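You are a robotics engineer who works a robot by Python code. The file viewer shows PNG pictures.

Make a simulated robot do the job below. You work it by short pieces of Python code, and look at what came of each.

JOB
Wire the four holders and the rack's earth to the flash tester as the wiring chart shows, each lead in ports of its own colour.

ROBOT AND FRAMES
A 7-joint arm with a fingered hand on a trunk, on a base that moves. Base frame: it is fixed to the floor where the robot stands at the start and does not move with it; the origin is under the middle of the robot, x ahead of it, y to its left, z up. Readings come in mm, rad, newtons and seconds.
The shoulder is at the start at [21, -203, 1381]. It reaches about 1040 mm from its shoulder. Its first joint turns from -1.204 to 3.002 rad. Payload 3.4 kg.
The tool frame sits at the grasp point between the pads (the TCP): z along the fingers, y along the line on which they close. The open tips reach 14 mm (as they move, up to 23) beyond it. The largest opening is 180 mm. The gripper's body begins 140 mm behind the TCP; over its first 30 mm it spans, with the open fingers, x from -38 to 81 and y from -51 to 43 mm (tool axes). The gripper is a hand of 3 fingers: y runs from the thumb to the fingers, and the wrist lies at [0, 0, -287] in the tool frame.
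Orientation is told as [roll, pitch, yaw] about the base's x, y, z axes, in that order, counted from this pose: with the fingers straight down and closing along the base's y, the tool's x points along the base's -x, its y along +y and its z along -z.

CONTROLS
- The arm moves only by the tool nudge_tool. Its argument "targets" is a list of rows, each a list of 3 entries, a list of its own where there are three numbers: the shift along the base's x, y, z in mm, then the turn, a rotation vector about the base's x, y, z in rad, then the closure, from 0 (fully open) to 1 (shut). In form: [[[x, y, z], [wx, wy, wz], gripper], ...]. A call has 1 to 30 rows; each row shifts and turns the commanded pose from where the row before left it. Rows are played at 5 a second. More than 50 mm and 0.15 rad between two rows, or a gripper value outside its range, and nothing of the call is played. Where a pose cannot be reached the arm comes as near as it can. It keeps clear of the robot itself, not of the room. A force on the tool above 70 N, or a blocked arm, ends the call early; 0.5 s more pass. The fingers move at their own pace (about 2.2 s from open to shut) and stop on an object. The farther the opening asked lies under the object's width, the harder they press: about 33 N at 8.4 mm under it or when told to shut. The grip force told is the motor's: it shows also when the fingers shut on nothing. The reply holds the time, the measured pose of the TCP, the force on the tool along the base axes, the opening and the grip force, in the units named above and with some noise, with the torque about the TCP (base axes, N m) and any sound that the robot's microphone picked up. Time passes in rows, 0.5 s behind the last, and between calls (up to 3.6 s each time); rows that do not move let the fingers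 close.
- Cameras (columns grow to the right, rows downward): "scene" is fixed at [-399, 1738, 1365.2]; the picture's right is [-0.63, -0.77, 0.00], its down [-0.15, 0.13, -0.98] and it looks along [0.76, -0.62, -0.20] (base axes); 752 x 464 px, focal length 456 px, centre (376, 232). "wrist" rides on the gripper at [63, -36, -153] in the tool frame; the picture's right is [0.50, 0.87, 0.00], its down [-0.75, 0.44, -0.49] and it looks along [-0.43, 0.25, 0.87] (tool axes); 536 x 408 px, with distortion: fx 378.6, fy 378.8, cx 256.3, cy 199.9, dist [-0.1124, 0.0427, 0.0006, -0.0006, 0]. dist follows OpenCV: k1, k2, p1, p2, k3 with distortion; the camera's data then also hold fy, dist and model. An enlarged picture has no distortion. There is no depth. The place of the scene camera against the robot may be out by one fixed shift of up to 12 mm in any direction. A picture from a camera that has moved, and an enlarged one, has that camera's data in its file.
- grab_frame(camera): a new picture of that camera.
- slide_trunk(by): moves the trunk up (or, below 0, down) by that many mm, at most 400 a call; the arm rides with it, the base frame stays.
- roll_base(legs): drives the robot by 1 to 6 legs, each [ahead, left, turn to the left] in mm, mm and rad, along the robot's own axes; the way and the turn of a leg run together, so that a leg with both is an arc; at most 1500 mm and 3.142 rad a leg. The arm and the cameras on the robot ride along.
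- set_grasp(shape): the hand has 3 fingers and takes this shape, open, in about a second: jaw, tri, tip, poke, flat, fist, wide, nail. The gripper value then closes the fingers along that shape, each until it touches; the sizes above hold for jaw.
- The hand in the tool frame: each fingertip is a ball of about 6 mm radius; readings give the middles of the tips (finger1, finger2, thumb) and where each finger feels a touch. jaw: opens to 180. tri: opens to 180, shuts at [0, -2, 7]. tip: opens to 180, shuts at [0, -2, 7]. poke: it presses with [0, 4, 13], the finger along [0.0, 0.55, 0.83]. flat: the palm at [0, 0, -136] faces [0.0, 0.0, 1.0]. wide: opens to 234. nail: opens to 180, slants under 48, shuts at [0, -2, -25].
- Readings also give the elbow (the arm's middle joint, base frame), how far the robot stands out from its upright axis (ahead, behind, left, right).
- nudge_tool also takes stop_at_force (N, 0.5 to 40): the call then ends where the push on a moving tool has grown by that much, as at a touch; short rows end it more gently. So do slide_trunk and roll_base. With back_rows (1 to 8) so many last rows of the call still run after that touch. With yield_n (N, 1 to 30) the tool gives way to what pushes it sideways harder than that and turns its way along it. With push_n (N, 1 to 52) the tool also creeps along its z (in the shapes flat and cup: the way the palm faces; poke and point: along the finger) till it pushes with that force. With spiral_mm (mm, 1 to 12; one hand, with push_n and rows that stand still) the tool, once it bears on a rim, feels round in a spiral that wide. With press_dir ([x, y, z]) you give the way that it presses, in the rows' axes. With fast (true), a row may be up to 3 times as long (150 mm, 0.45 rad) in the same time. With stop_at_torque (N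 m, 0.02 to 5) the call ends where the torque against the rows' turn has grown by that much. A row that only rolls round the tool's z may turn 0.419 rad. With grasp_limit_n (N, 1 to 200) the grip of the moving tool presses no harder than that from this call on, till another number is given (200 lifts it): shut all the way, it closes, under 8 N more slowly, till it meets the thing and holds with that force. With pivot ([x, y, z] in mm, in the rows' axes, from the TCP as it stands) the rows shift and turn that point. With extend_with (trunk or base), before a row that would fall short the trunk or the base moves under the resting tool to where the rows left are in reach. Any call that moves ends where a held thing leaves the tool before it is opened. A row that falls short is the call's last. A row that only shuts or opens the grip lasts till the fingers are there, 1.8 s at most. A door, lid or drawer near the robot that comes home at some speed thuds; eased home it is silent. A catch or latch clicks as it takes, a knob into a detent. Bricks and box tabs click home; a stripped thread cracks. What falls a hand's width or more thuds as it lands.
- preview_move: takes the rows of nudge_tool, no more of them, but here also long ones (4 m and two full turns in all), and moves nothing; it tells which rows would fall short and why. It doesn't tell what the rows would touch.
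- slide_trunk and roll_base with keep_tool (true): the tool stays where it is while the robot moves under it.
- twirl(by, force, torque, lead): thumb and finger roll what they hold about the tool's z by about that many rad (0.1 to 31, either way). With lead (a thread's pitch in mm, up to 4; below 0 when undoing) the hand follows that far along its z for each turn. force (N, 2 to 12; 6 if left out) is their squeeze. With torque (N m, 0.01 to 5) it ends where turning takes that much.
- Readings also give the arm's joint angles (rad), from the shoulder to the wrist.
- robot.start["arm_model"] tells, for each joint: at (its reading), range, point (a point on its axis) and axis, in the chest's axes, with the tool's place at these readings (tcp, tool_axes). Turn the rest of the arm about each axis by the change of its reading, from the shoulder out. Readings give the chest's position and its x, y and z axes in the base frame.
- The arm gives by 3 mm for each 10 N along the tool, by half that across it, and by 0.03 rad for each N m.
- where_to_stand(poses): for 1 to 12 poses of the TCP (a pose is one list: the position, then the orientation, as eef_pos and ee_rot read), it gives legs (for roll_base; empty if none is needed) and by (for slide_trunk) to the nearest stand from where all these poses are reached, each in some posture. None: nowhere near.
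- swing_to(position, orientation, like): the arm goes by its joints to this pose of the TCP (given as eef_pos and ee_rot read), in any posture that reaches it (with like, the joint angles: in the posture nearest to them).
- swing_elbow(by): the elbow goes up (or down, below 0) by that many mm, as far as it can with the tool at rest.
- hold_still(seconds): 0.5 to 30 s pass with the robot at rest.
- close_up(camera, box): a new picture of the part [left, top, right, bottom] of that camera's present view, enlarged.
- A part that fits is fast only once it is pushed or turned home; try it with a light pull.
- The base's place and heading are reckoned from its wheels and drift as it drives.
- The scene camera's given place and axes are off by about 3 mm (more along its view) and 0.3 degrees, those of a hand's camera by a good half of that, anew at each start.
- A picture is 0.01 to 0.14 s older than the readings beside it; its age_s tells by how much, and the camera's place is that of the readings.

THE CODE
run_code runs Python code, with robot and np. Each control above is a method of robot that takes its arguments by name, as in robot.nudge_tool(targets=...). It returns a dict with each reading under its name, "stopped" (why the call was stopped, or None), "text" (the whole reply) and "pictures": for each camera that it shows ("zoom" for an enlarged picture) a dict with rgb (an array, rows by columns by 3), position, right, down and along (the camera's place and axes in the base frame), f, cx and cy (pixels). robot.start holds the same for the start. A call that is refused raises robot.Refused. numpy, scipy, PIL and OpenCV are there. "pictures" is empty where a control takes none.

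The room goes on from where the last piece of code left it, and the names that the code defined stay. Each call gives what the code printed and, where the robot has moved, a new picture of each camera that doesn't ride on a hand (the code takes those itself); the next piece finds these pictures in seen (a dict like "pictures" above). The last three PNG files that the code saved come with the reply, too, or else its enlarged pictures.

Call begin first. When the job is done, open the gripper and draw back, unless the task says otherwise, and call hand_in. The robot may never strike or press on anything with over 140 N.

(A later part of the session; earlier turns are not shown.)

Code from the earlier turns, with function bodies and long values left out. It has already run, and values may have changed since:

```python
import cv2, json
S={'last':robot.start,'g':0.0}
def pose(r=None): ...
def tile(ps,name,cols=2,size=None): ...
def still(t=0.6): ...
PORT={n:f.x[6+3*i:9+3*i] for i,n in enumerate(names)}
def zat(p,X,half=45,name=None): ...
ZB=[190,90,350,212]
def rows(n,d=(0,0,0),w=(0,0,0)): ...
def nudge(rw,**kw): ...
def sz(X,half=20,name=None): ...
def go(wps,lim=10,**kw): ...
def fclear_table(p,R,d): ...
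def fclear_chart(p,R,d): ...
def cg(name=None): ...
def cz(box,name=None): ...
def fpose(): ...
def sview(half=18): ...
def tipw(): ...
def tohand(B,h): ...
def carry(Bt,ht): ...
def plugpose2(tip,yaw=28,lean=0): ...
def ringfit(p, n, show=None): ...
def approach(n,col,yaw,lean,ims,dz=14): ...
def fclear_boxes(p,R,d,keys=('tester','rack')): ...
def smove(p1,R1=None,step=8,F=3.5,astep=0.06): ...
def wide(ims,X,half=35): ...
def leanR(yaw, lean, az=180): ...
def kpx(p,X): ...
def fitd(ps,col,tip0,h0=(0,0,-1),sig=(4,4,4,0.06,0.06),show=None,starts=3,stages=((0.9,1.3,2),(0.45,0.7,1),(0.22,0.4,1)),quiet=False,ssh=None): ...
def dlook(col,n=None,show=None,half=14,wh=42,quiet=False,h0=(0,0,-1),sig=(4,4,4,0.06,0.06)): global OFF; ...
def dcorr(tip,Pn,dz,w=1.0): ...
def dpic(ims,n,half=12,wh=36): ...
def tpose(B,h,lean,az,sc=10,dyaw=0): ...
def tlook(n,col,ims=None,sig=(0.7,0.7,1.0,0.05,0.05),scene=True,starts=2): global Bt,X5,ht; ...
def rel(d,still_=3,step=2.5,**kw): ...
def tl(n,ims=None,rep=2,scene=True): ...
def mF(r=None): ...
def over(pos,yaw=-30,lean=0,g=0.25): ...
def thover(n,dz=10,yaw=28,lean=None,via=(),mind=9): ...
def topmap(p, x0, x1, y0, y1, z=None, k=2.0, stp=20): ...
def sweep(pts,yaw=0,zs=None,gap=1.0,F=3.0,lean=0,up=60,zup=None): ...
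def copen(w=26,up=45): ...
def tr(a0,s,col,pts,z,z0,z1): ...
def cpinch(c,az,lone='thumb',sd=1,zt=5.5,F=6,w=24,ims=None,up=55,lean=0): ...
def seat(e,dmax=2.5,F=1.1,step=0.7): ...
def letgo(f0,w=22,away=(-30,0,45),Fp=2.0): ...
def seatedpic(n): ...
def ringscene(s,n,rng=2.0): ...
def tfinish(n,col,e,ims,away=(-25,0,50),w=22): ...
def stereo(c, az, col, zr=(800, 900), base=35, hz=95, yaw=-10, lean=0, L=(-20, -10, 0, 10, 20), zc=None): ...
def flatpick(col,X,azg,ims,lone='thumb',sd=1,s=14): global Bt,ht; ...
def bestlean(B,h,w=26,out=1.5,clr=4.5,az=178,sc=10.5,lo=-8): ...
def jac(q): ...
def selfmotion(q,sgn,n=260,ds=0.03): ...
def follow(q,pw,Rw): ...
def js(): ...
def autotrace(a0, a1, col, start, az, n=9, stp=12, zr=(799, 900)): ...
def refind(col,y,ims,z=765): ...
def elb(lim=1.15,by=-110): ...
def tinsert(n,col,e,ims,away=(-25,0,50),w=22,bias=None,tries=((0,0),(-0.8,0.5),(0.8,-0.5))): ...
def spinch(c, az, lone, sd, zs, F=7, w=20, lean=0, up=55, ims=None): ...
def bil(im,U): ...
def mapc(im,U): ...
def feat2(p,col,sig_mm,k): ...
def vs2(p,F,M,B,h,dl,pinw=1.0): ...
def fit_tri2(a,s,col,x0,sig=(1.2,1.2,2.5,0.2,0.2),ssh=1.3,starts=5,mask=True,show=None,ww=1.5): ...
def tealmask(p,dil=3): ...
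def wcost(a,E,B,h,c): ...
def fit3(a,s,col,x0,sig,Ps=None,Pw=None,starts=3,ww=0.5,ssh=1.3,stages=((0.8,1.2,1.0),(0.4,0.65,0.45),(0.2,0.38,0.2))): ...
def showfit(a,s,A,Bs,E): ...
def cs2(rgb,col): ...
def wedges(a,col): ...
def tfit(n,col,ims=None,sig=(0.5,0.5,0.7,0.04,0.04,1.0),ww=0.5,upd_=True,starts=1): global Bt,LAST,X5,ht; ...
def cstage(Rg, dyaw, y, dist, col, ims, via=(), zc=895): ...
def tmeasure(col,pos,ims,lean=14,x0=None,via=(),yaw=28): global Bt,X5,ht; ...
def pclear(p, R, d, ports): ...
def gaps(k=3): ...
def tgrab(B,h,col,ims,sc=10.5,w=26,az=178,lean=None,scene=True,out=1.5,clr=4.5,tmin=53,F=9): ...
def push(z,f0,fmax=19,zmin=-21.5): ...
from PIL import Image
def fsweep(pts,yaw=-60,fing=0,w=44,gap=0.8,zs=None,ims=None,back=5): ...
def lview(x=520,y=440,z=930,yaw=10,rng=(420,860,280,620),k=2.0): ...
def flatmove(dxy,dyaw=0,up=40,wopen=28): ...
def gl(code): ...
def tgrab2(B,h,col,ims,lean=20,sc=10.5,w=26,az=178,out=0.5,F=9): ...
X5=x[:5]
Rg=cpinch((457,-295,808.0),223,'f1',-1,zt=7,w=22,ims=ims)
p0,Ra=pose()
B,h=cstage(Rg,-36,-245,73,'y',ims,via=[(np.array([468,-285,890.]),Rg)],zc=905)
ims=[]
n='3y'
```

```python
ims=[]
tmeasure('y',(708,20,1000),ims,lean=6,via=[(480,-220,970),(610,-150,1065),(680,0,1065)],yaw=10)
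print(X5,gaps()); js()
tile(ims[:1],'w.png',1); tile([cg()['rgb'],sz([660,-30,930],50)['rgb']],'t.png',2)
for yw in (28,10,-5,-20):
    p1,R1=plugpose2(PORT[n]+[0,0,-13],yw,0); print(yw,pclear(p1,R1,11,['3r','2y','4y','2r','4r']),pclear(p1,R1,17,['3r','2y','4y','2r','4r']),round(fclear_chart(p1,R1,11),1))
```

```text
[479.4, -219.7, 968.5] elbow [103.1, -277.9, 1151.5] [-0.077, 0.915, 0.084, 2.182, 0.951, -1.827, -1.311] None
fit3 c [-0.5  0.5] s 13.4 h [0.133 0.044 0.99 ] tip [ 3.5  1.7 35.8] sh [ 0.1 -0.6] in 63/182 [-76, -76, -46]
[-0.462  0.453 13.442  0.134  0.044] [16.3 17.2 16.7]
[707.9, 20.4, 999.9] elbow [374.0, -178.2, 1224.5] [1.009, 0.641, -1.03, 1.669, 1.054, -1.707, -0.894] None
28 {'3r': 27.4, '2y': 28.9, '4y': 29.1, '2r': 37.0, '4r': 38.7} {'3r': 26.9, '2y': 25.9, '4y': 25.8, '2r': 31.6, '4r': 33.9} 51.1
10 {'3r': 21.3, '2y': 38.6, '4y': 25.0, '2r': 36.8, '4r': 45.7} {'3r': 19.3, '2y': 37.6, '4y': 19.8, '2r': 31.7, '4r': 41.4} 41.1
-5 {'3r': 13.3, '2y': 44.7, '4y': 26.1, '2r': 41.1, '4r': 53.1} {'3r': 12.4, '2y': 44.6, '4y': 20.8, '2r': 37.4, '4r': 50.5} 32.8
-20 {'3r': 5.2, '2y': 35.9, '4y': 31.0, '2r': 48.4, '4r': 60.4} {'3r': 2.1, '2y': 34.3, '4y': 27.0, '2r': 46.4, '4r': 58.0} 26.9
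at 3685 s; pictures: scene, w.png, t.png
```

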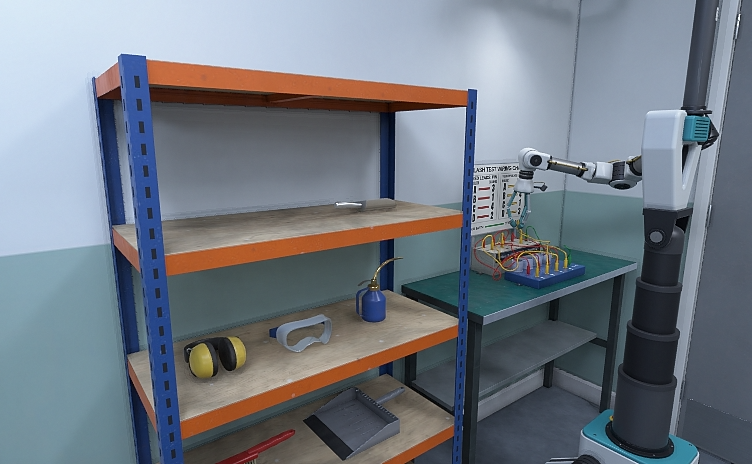

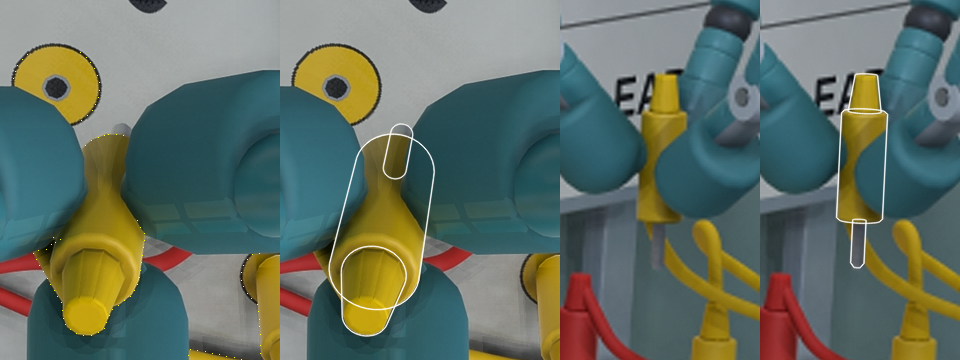

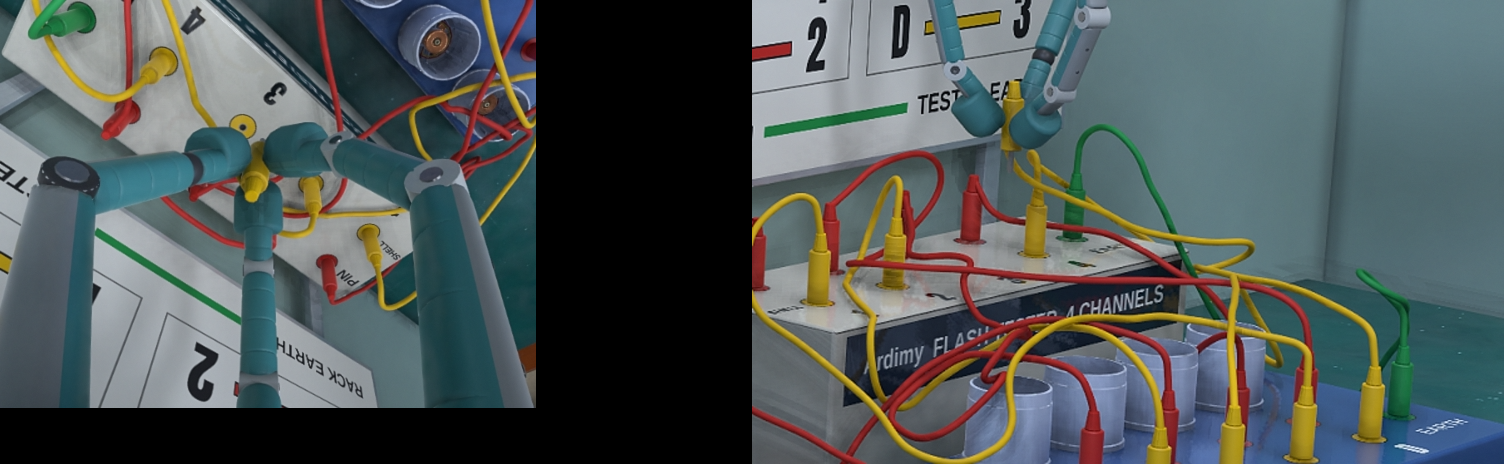

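```python
ims=[]
thover(n,dz=13,yaw=18)
e=tfit(n,'y',ims,upd_=False); print(gaps(),S['last'].get('mean force'))
tile(ims,'w.png',1); tile([cg()['rgb'],sz([730,10,925],22)['rgb']],'t.png',2)
```

```text
lean 0 (39.83689922104543, 'chart', array([733.,  20., 950.])) {'tester': 4.5, 'rack': 105.9, 'holders': 84.5}
fit3 c [0.  0.3] s 13.9 h [0.138 0.044 0.989] tip [ 4.   1.6 35.3] sh [-0. -0.] in 54/145 [-71]
  err [-0.56 -1.18 14.25] (prior [ 0.01 -0.87 13.8 ] ) h [-0.004 -0.006 -1.   ] ring 47 0.04 [-1.6 -0.9]
[16.3 17.2 16.7] [0.01, -0.45, -0.11]
at 3689 s; pictures: scene, w.png, t.png
```

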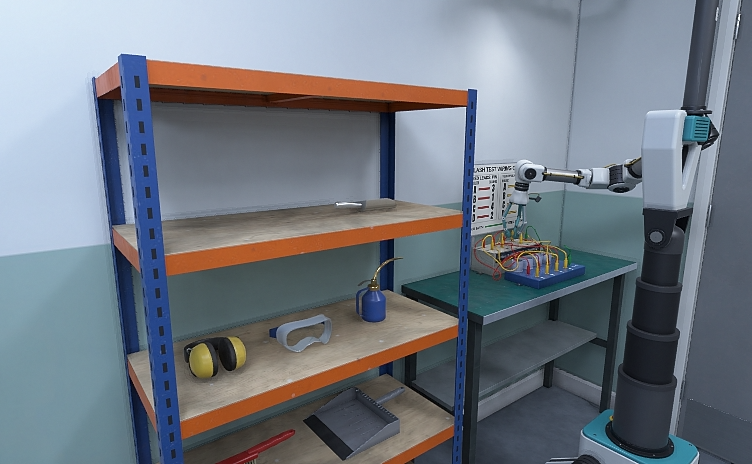

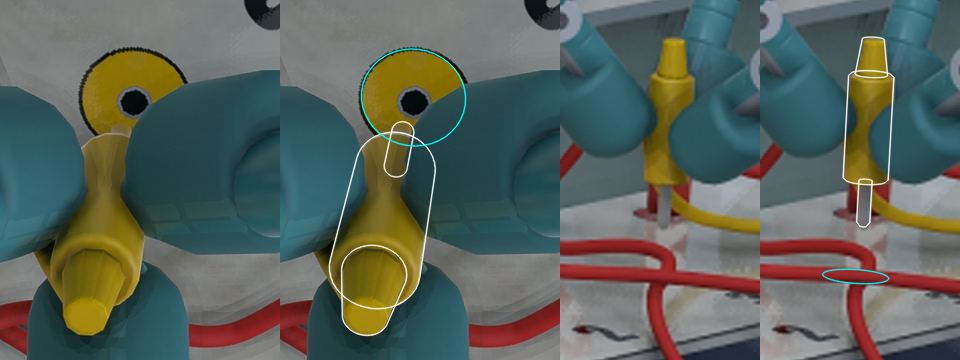

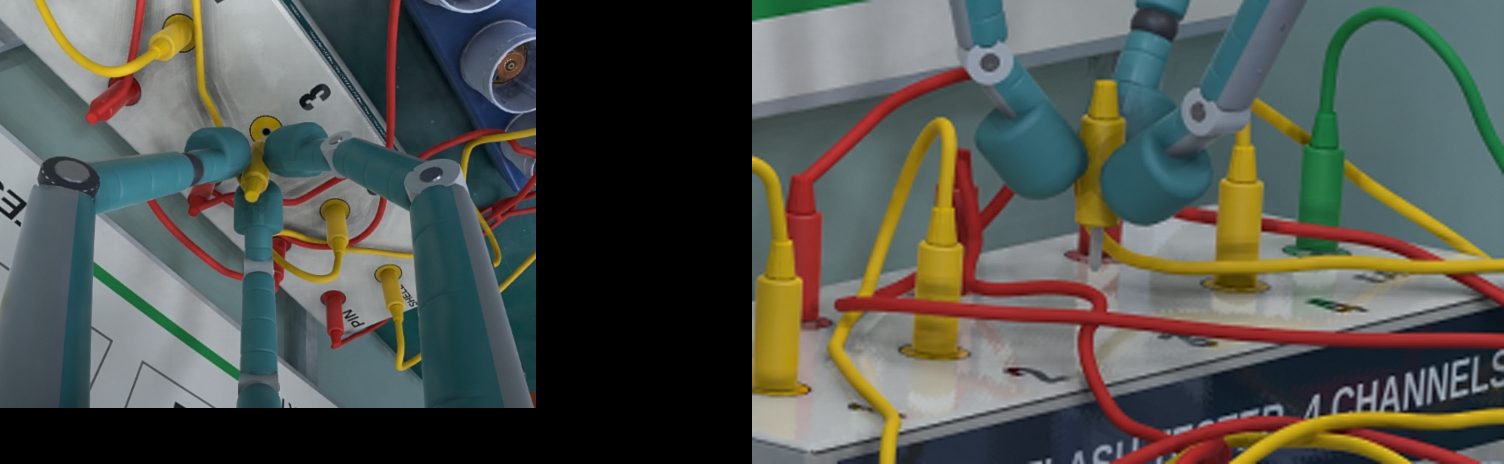

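```python
a_,s_=LAST
Ps_fix,sc_=ringscene(s_,n); Pw_,_=ringfit(a_,n); print(Ps_fix-PORT[n],Pw_-PORT[n])
ringscene0=ringscene
def ringscene(s,n_):
    return (Ps_fix.copy(),0.0) if n_=='3y' else ringscene0(s,n_)
ims=[]
e=tfit(n,'y',None,upd_=True)
ok,f0=tinsert(n,'y',e,ims,away=(-22,0,62),w=22)
print(ok,f0,pose()[0],gaps())
tile(ims,'w.png',1)
tile([cg()['rgb'],sz([730,10,925],22)['rgb']],'t.png',2)
```

```text
[-0.05  0.   -0.1 ] [-1.559 -0.917  0.   ]
fit3 c [0.  0.3] s 13.9 h [0.137 0.044 0.99 ] tip [ 4.   1.6 35.3] sh [-0. -0.] in 52/141 [-71]
  err [-0.51 -1.27 14.29] (prior [ 0.02 -0.94 13.8 ] ) h [-0.003 -0.006 -1.   ] ring 47 0.00 [-1.6 -0.8]
fit3 c [0.3 0.2] s 14.2 h [0.14  0.039 0.989] tip [ 4.3  1.3 35. ] sh [-0.3 -0. ] in 50/136 [-69]
  err [-0.35  0.37  2.77] (prior [0.03 0.77 2.27] ) h [-0.004 -0.011 -1.   ] ring 41 0.00 [-0.1 -0. ]
  seat 1.0:-0.2 0.3:0.2 -0.4:-0.0 -1.1:0.8 -1.8:1.7
fit3 c [0.4 0.1] s 14.7 h [0.148 0.042 0.988] tip [ 4.6  1.3 34.4] sh [-0.3 -0. ] in 56/120 [-62]
  err [-0.06 -0.26 -1.51] (prior [ 0.6   0.3  -2.48] ) h [-0.014 -0.011 -1.   ] ring 32 0.00 [-1.9 -1.9]
  push -3:1.3 -3:2.7 -4:2.9 -5:3.8 -7:4.6 -8:3.0 -9:3.9 -11:5.6 -12:6.1 -13:7.9 -15:9.7 -16:10.5 -17:11.7 -18:10.0 side [-0.6  0.1] SNAP
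  pull [4.6, 2.4, 1.5, -1.5, -3.1] HELD
True [ 0.1  -0.01 -0.18] [ 707.3   20.4 1018.4] [30.1 28.4 30.6]
at 3720 s; pictures: scene, w.png, t.png
```

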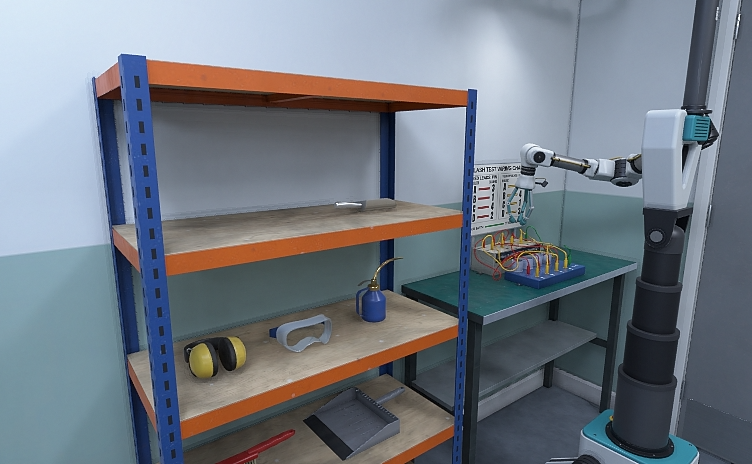

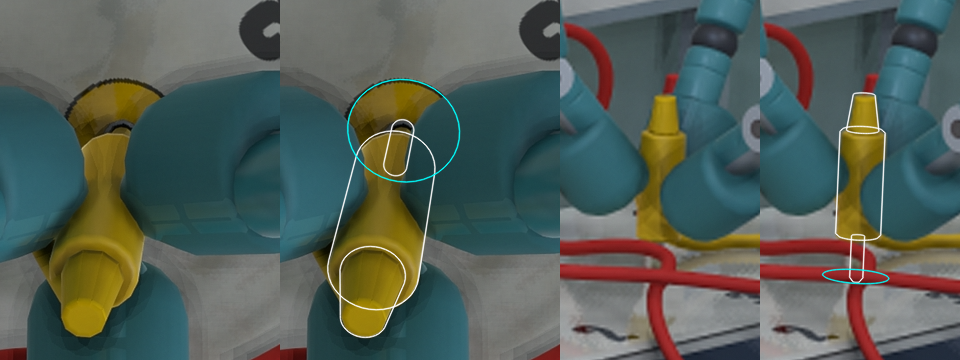

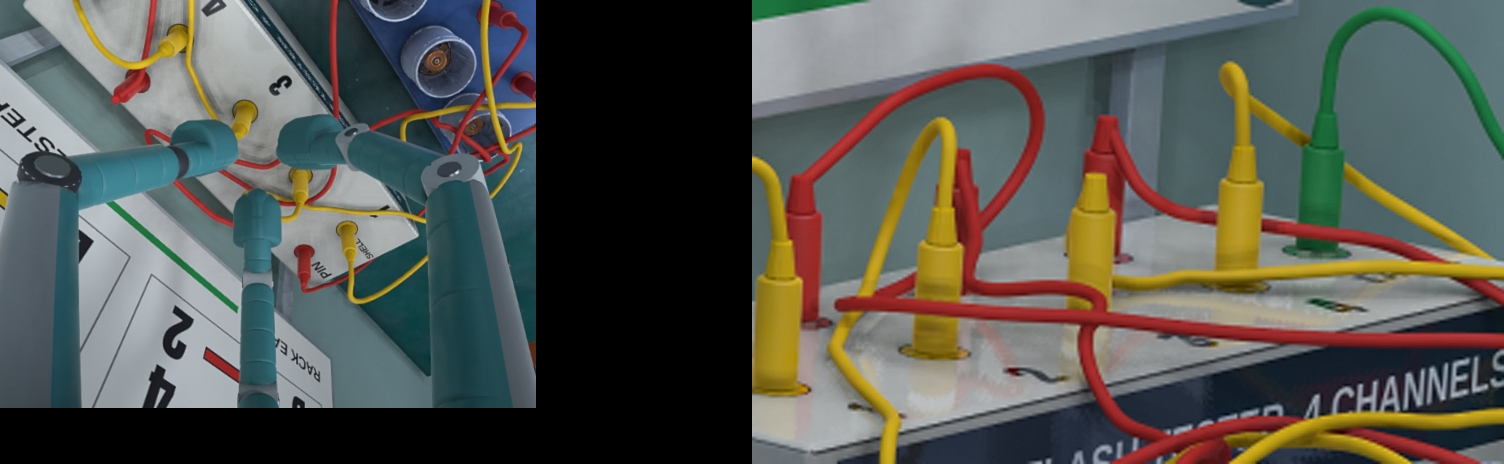

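```python
ringscene=ringscene0
go([((660,-20,1070),leanR(10,4)),((560,-260,1060),leanR(0,0))],g=1-120/180,step=25); elb(); still(1.0)
def lab(im,t):
    im=np.ascontiguousarray(im).astype(np.uint8); cv2.putText(im,t,(5,22),cv2.FONT_HERSHEY_SIMPLEX,0.8,(255,255,255),2); return im
tile([lab(seatedpic(k_),k_) for k_ in ['1r','2r','3r','4r','Tg','1y','2y','3y','4y']],'a.png',5)
tile([lab(seatedpic(k_),k_) for k_ in ['Ar','Br','Cr','Dr','Eg','Ay','By','Cy','Dy']],'b.png',5)
z=robot.close_up(camera='scene',box=[450,155,560,240])['pictures']['zoom']; Image.fromarray(z['rgb']).save('c.png')
```

```text
[558.8, -262.7, 1060.9] elbow [213.4, -296.8, 1220.5] [0.489, 1.031, -0.232, 1.869, 1.169, -1.981, -1.164] None
at 3727 s; pictures: scene, a.png, b.png, c.png
```

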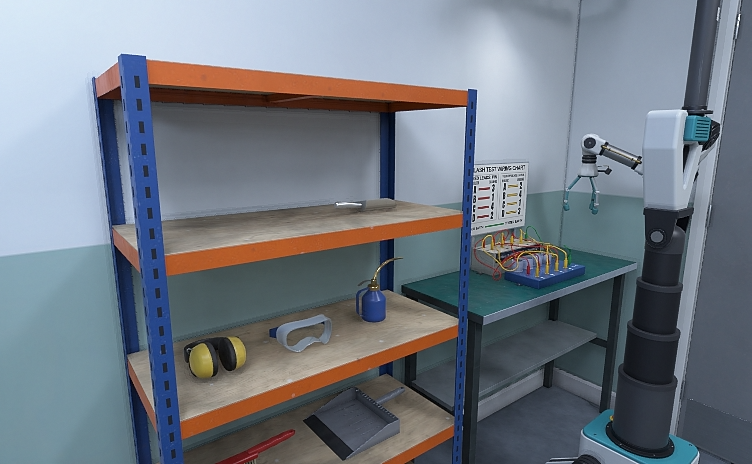

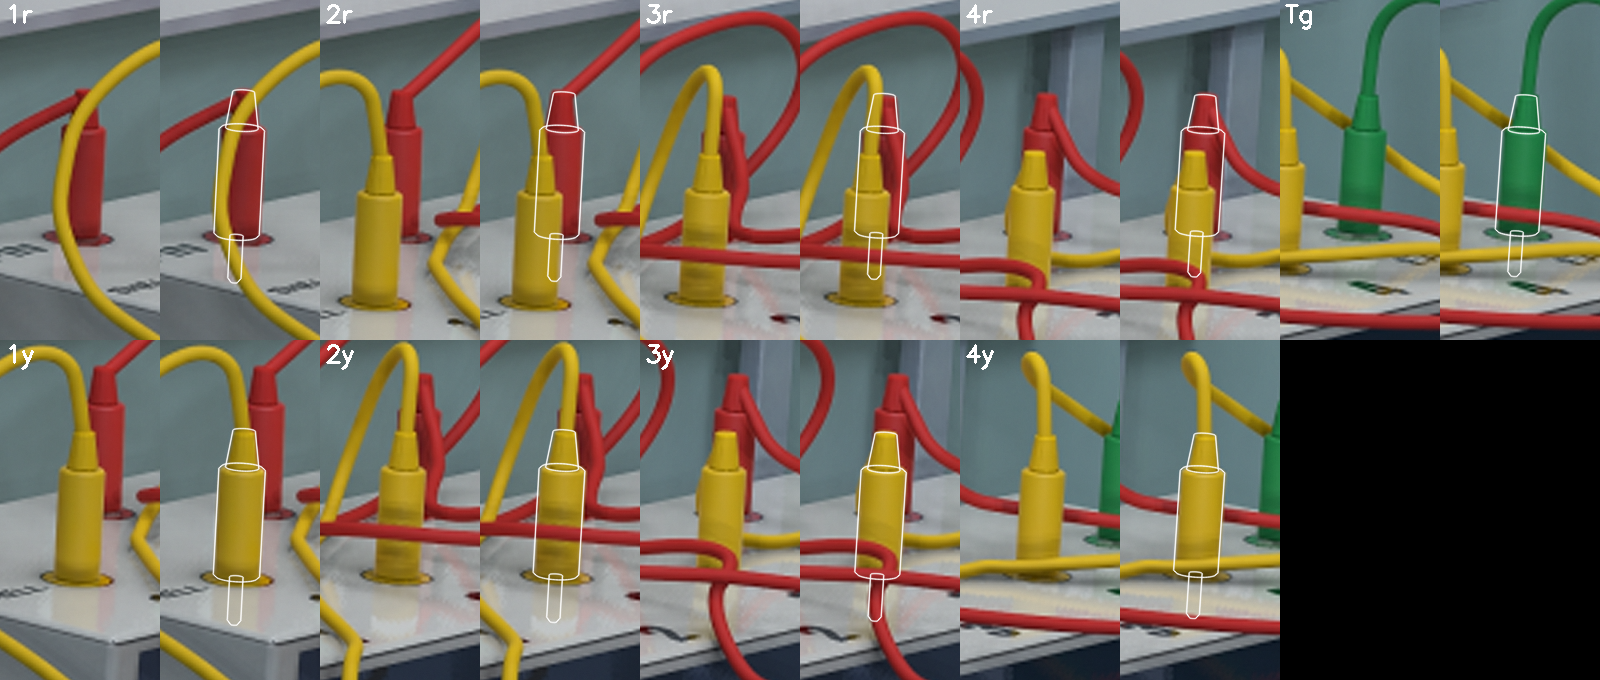

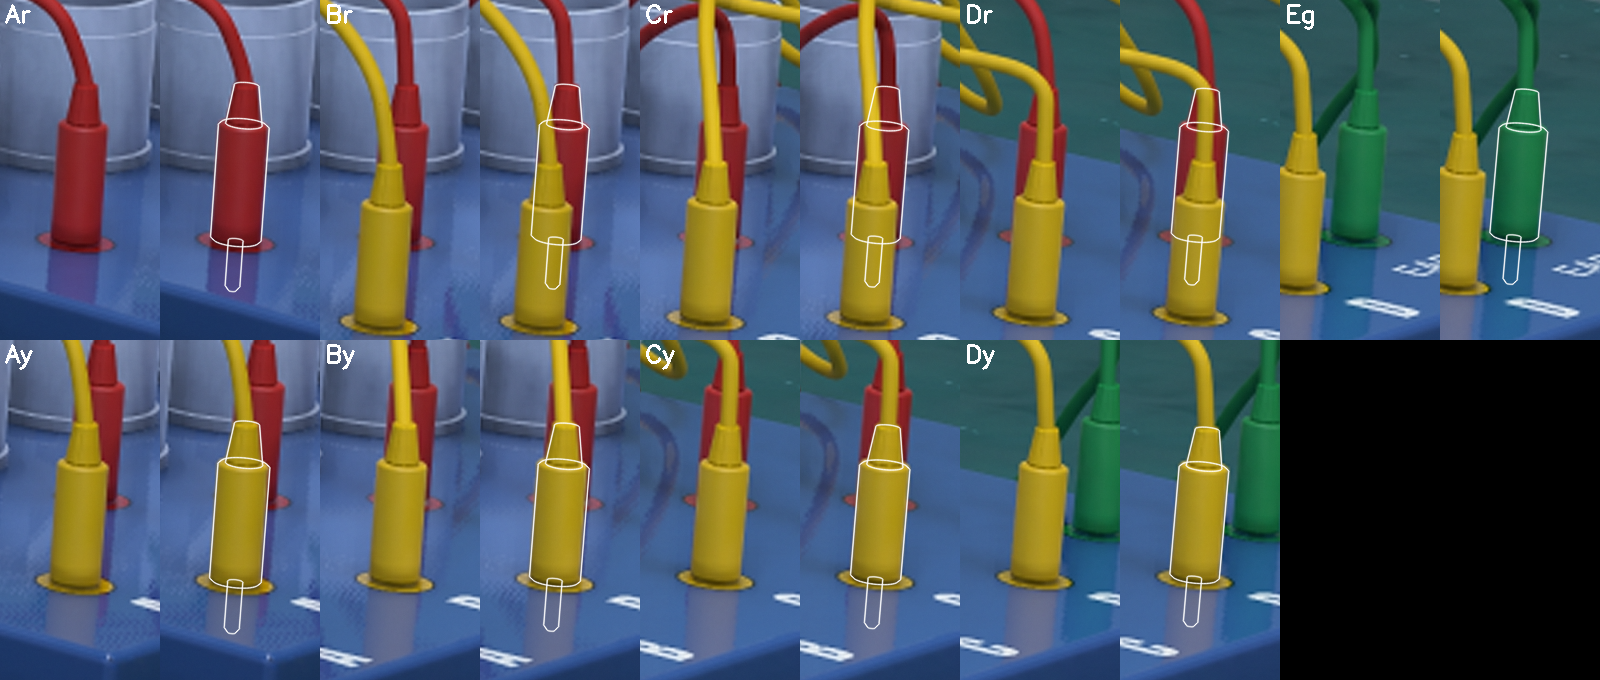

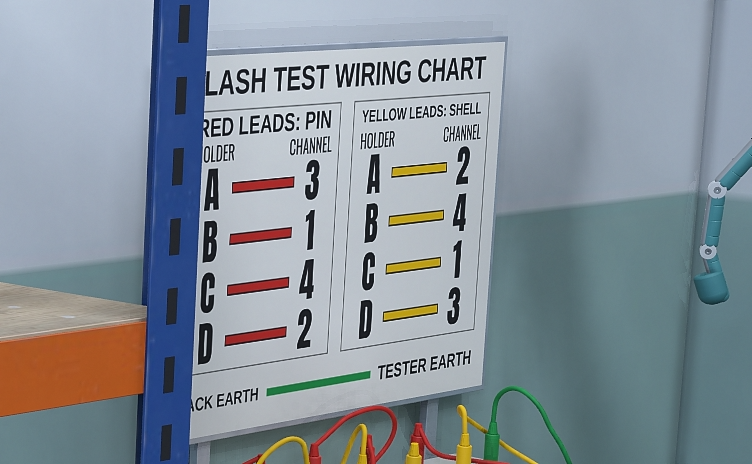

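```python
go([((580,-110,1130),leanR(0,0))],g=0.0,step=25); elb(); still(0.8)
a0=cg(); z0=zat(a0,np.array([640,30,880.]),175)
go([((570,10,1100),leanR(0,0))],step=25); elb(); still(0.8)
a1=cg(); z1=zat(a1,np.array([650,130,880.]),110)
Image.fromarray(np.rot90(z0['rgb'],2)).resize((1286,979),Image.LANCZOS).save('a.png')
Image.fromarray(np.rot90(z1['rgb'],2)).resize((1286,979),Image.LANCZOS).save('b.png')
```

```text
at 3732 s; pictures: scene, a.png, b.png
```

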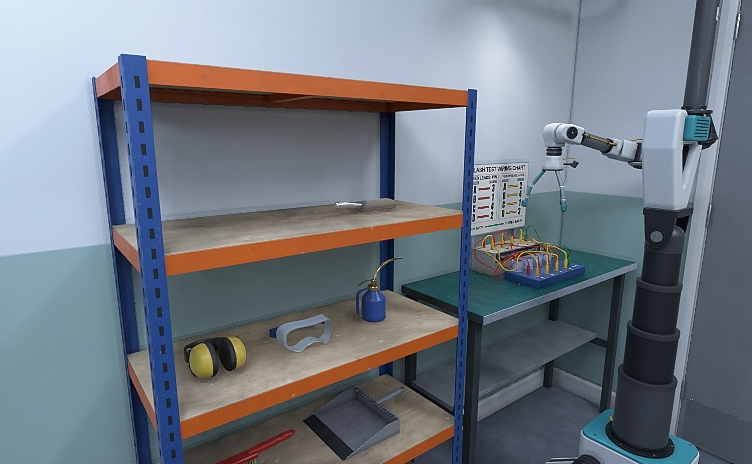

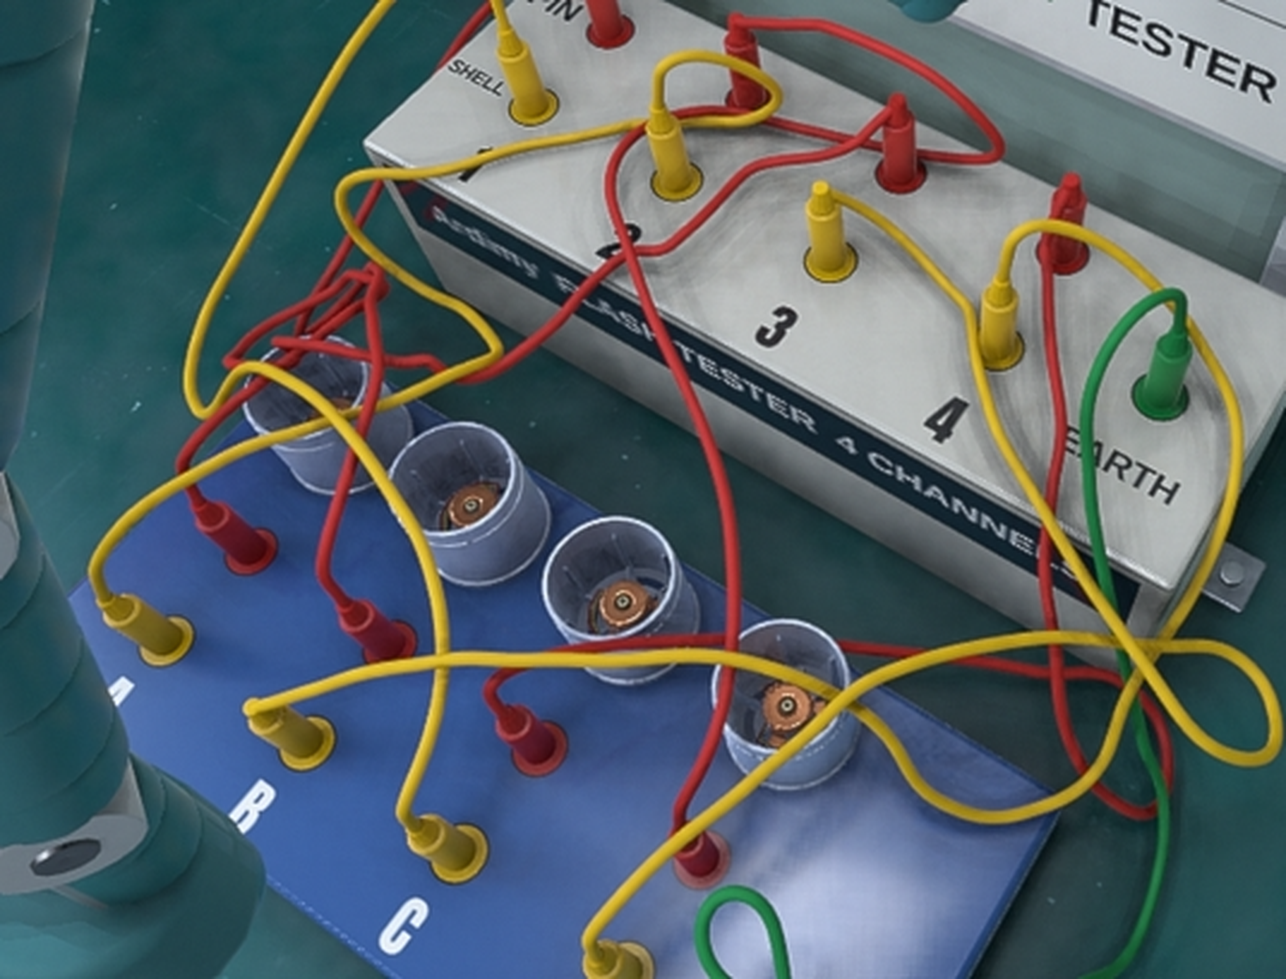

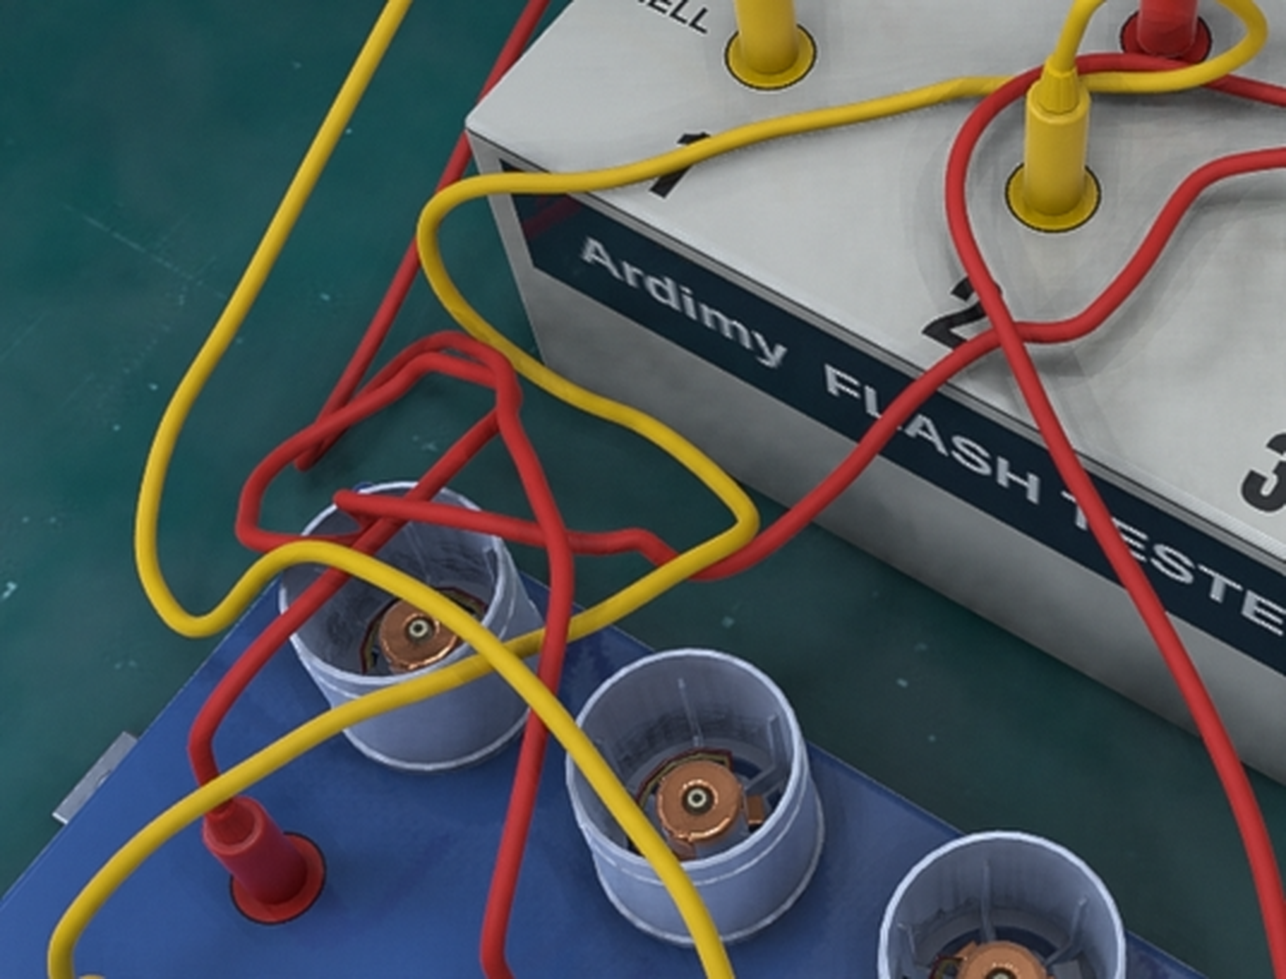

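```python
go([((540,-150,1100),leanR(0,0)),((440,-300,1060),leanR(0,0))],g=0.0,step=25); elb()
r=robot.hold_still(seconds=8); print(r['text'][:400])
tile([lab(seatedpic(k_),k_)[:,160:] for k_ in ['1r','2r','3r','4r','Tg','1y','2y','3y','4y','Ar','Br','Cr','Dr','Eg','Ay','By','Cy','Dy']],'a.png',9)
z=robot.close_up(camera='scene',box=[462,210,602,296])['pictures']['zoom']; Image.fromarray(z['rgb']).resize((1354,835),Image.LANCZOS).save('c.png')
Image.fromarray(np.hstack([robot.start['pictures']['scene']['rgb'],robot.grab_frame(camera='scene')['pictures']['scene']['rgb']])).save('b.png')
```

```text
time: 3744.0
eef_pos: [439.4, -301.0, 1060.6]
ee_rot: [0.0, 0.0, 0.001]
force: [-0.2, -0.5, -0.1]
mean force: [0.04, 0.04, -0.02]
torque: [-0.02, -0.01, 0.0]
width: 179.7
grip_force: 0.0
shape: jaw
fingertips: [[82.3, 47.7, 7.6], [-82.6, 48.3, 7.3], [0.6, -96.3, 5.9]]
joint angles: [0.935, 1.709, -1.08, 2.14, 1.555, -1.407, -1.117]
elbow: [85.1, -355.7, 1410.5]
trunk travel left (down, up): [-491.
at 3744 s; pictures: scene, a.png, c.png, b.png
```

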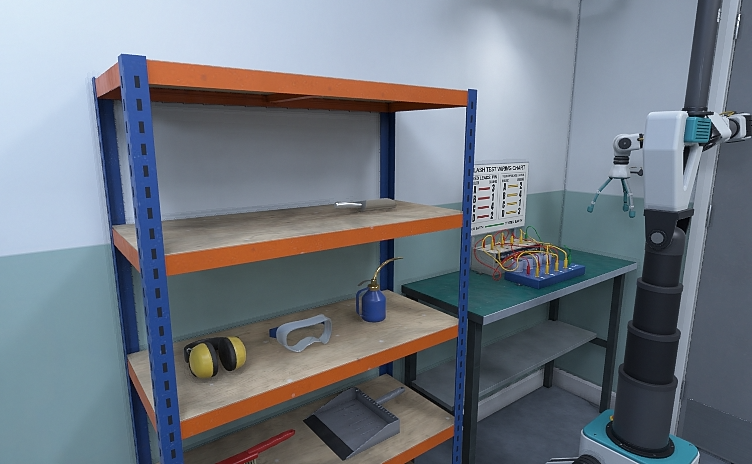

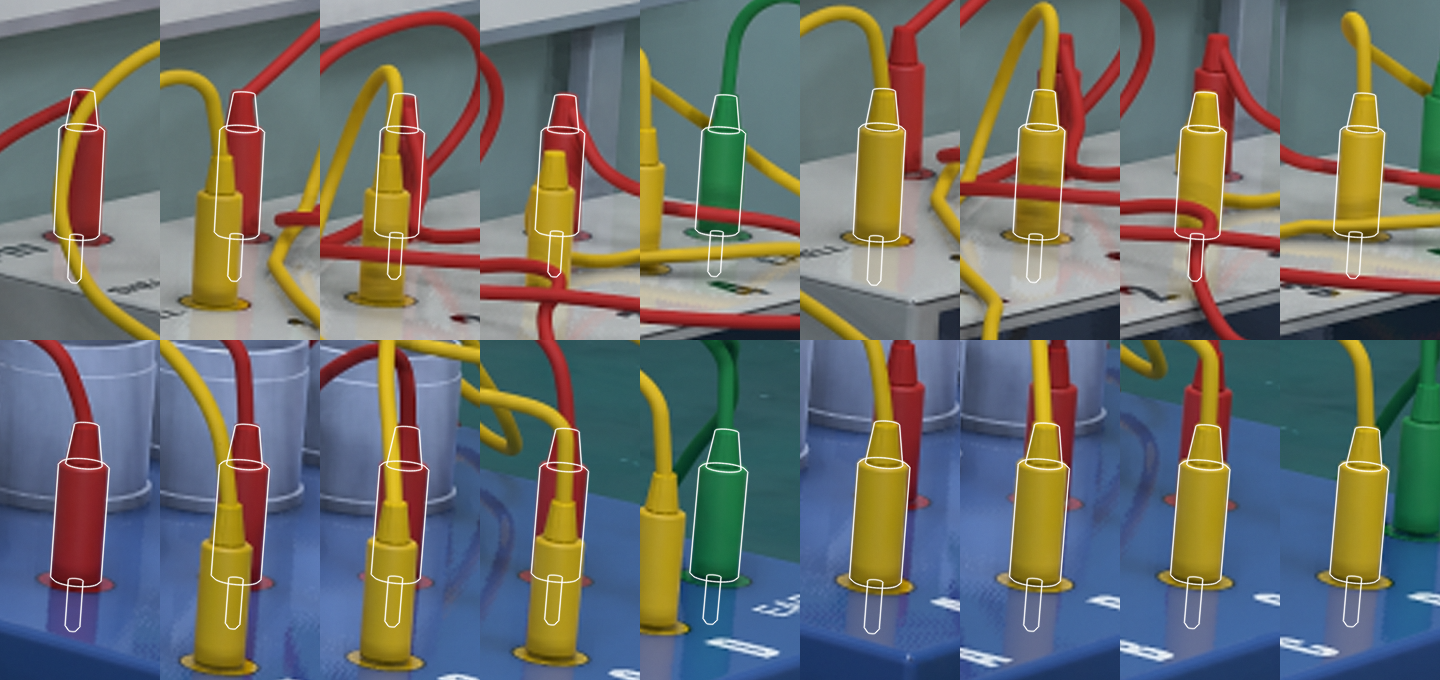

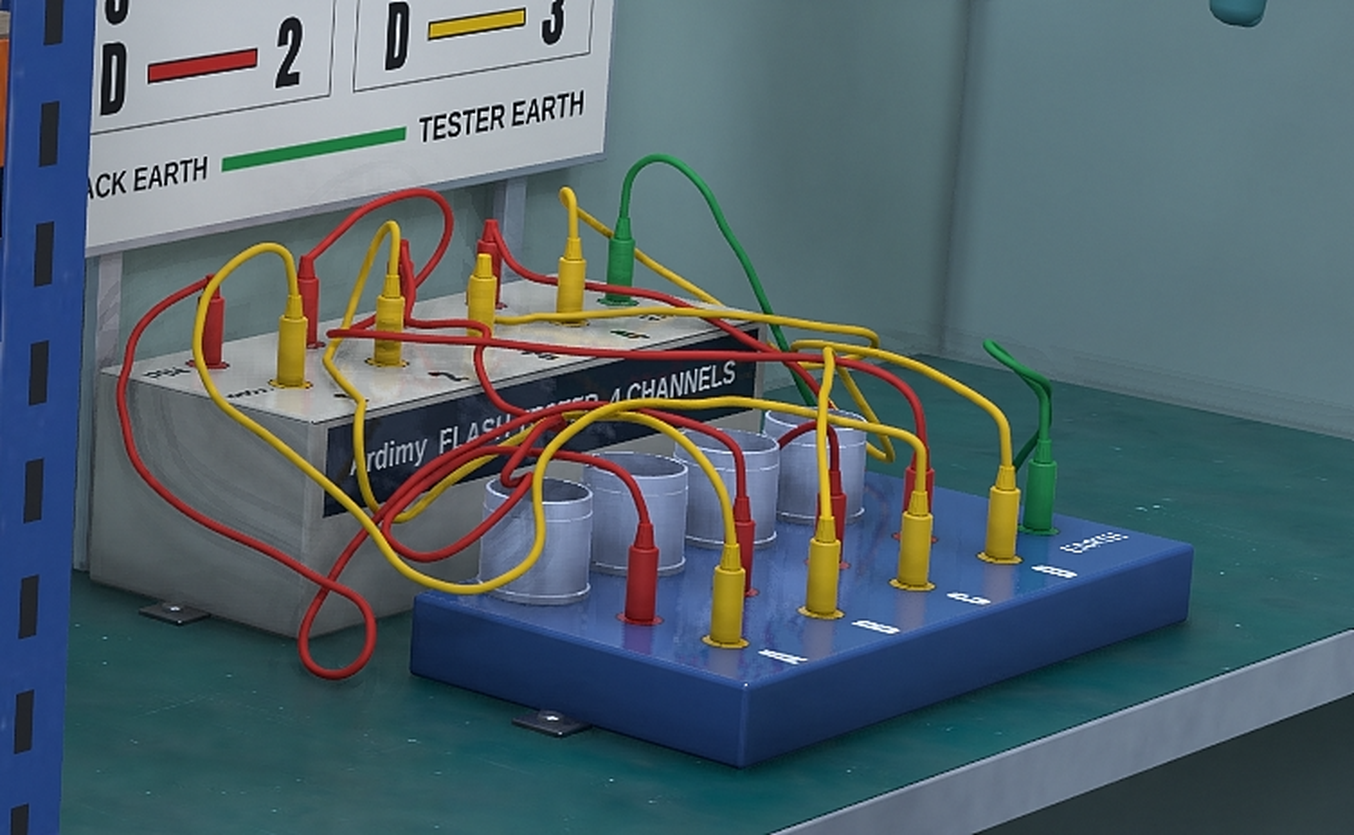

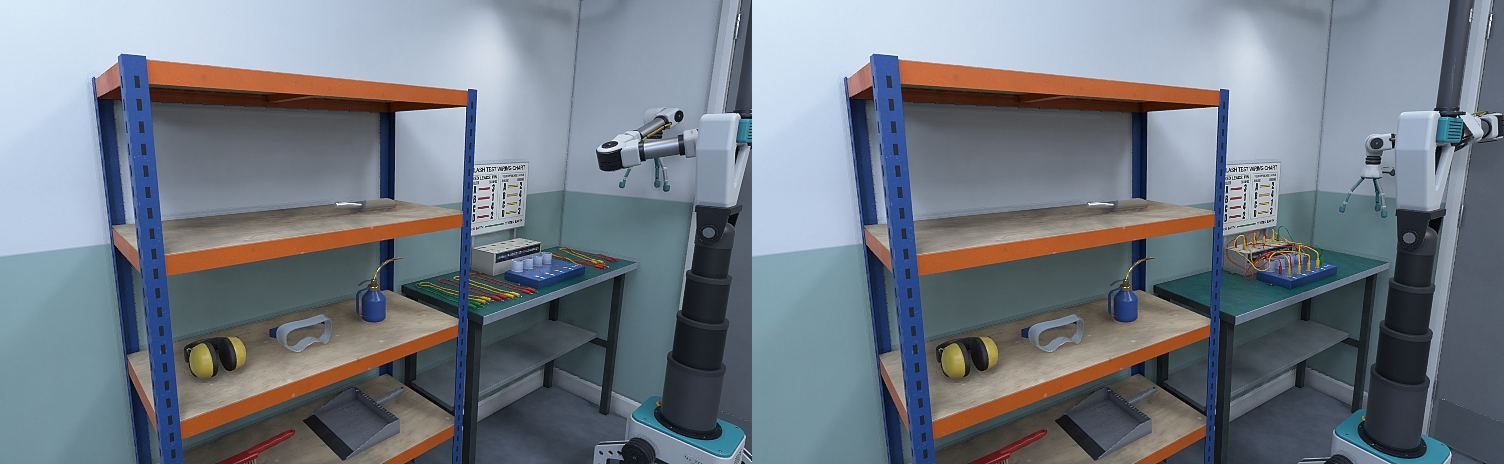

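Request:
hand_in()

```text
Handed in.
```

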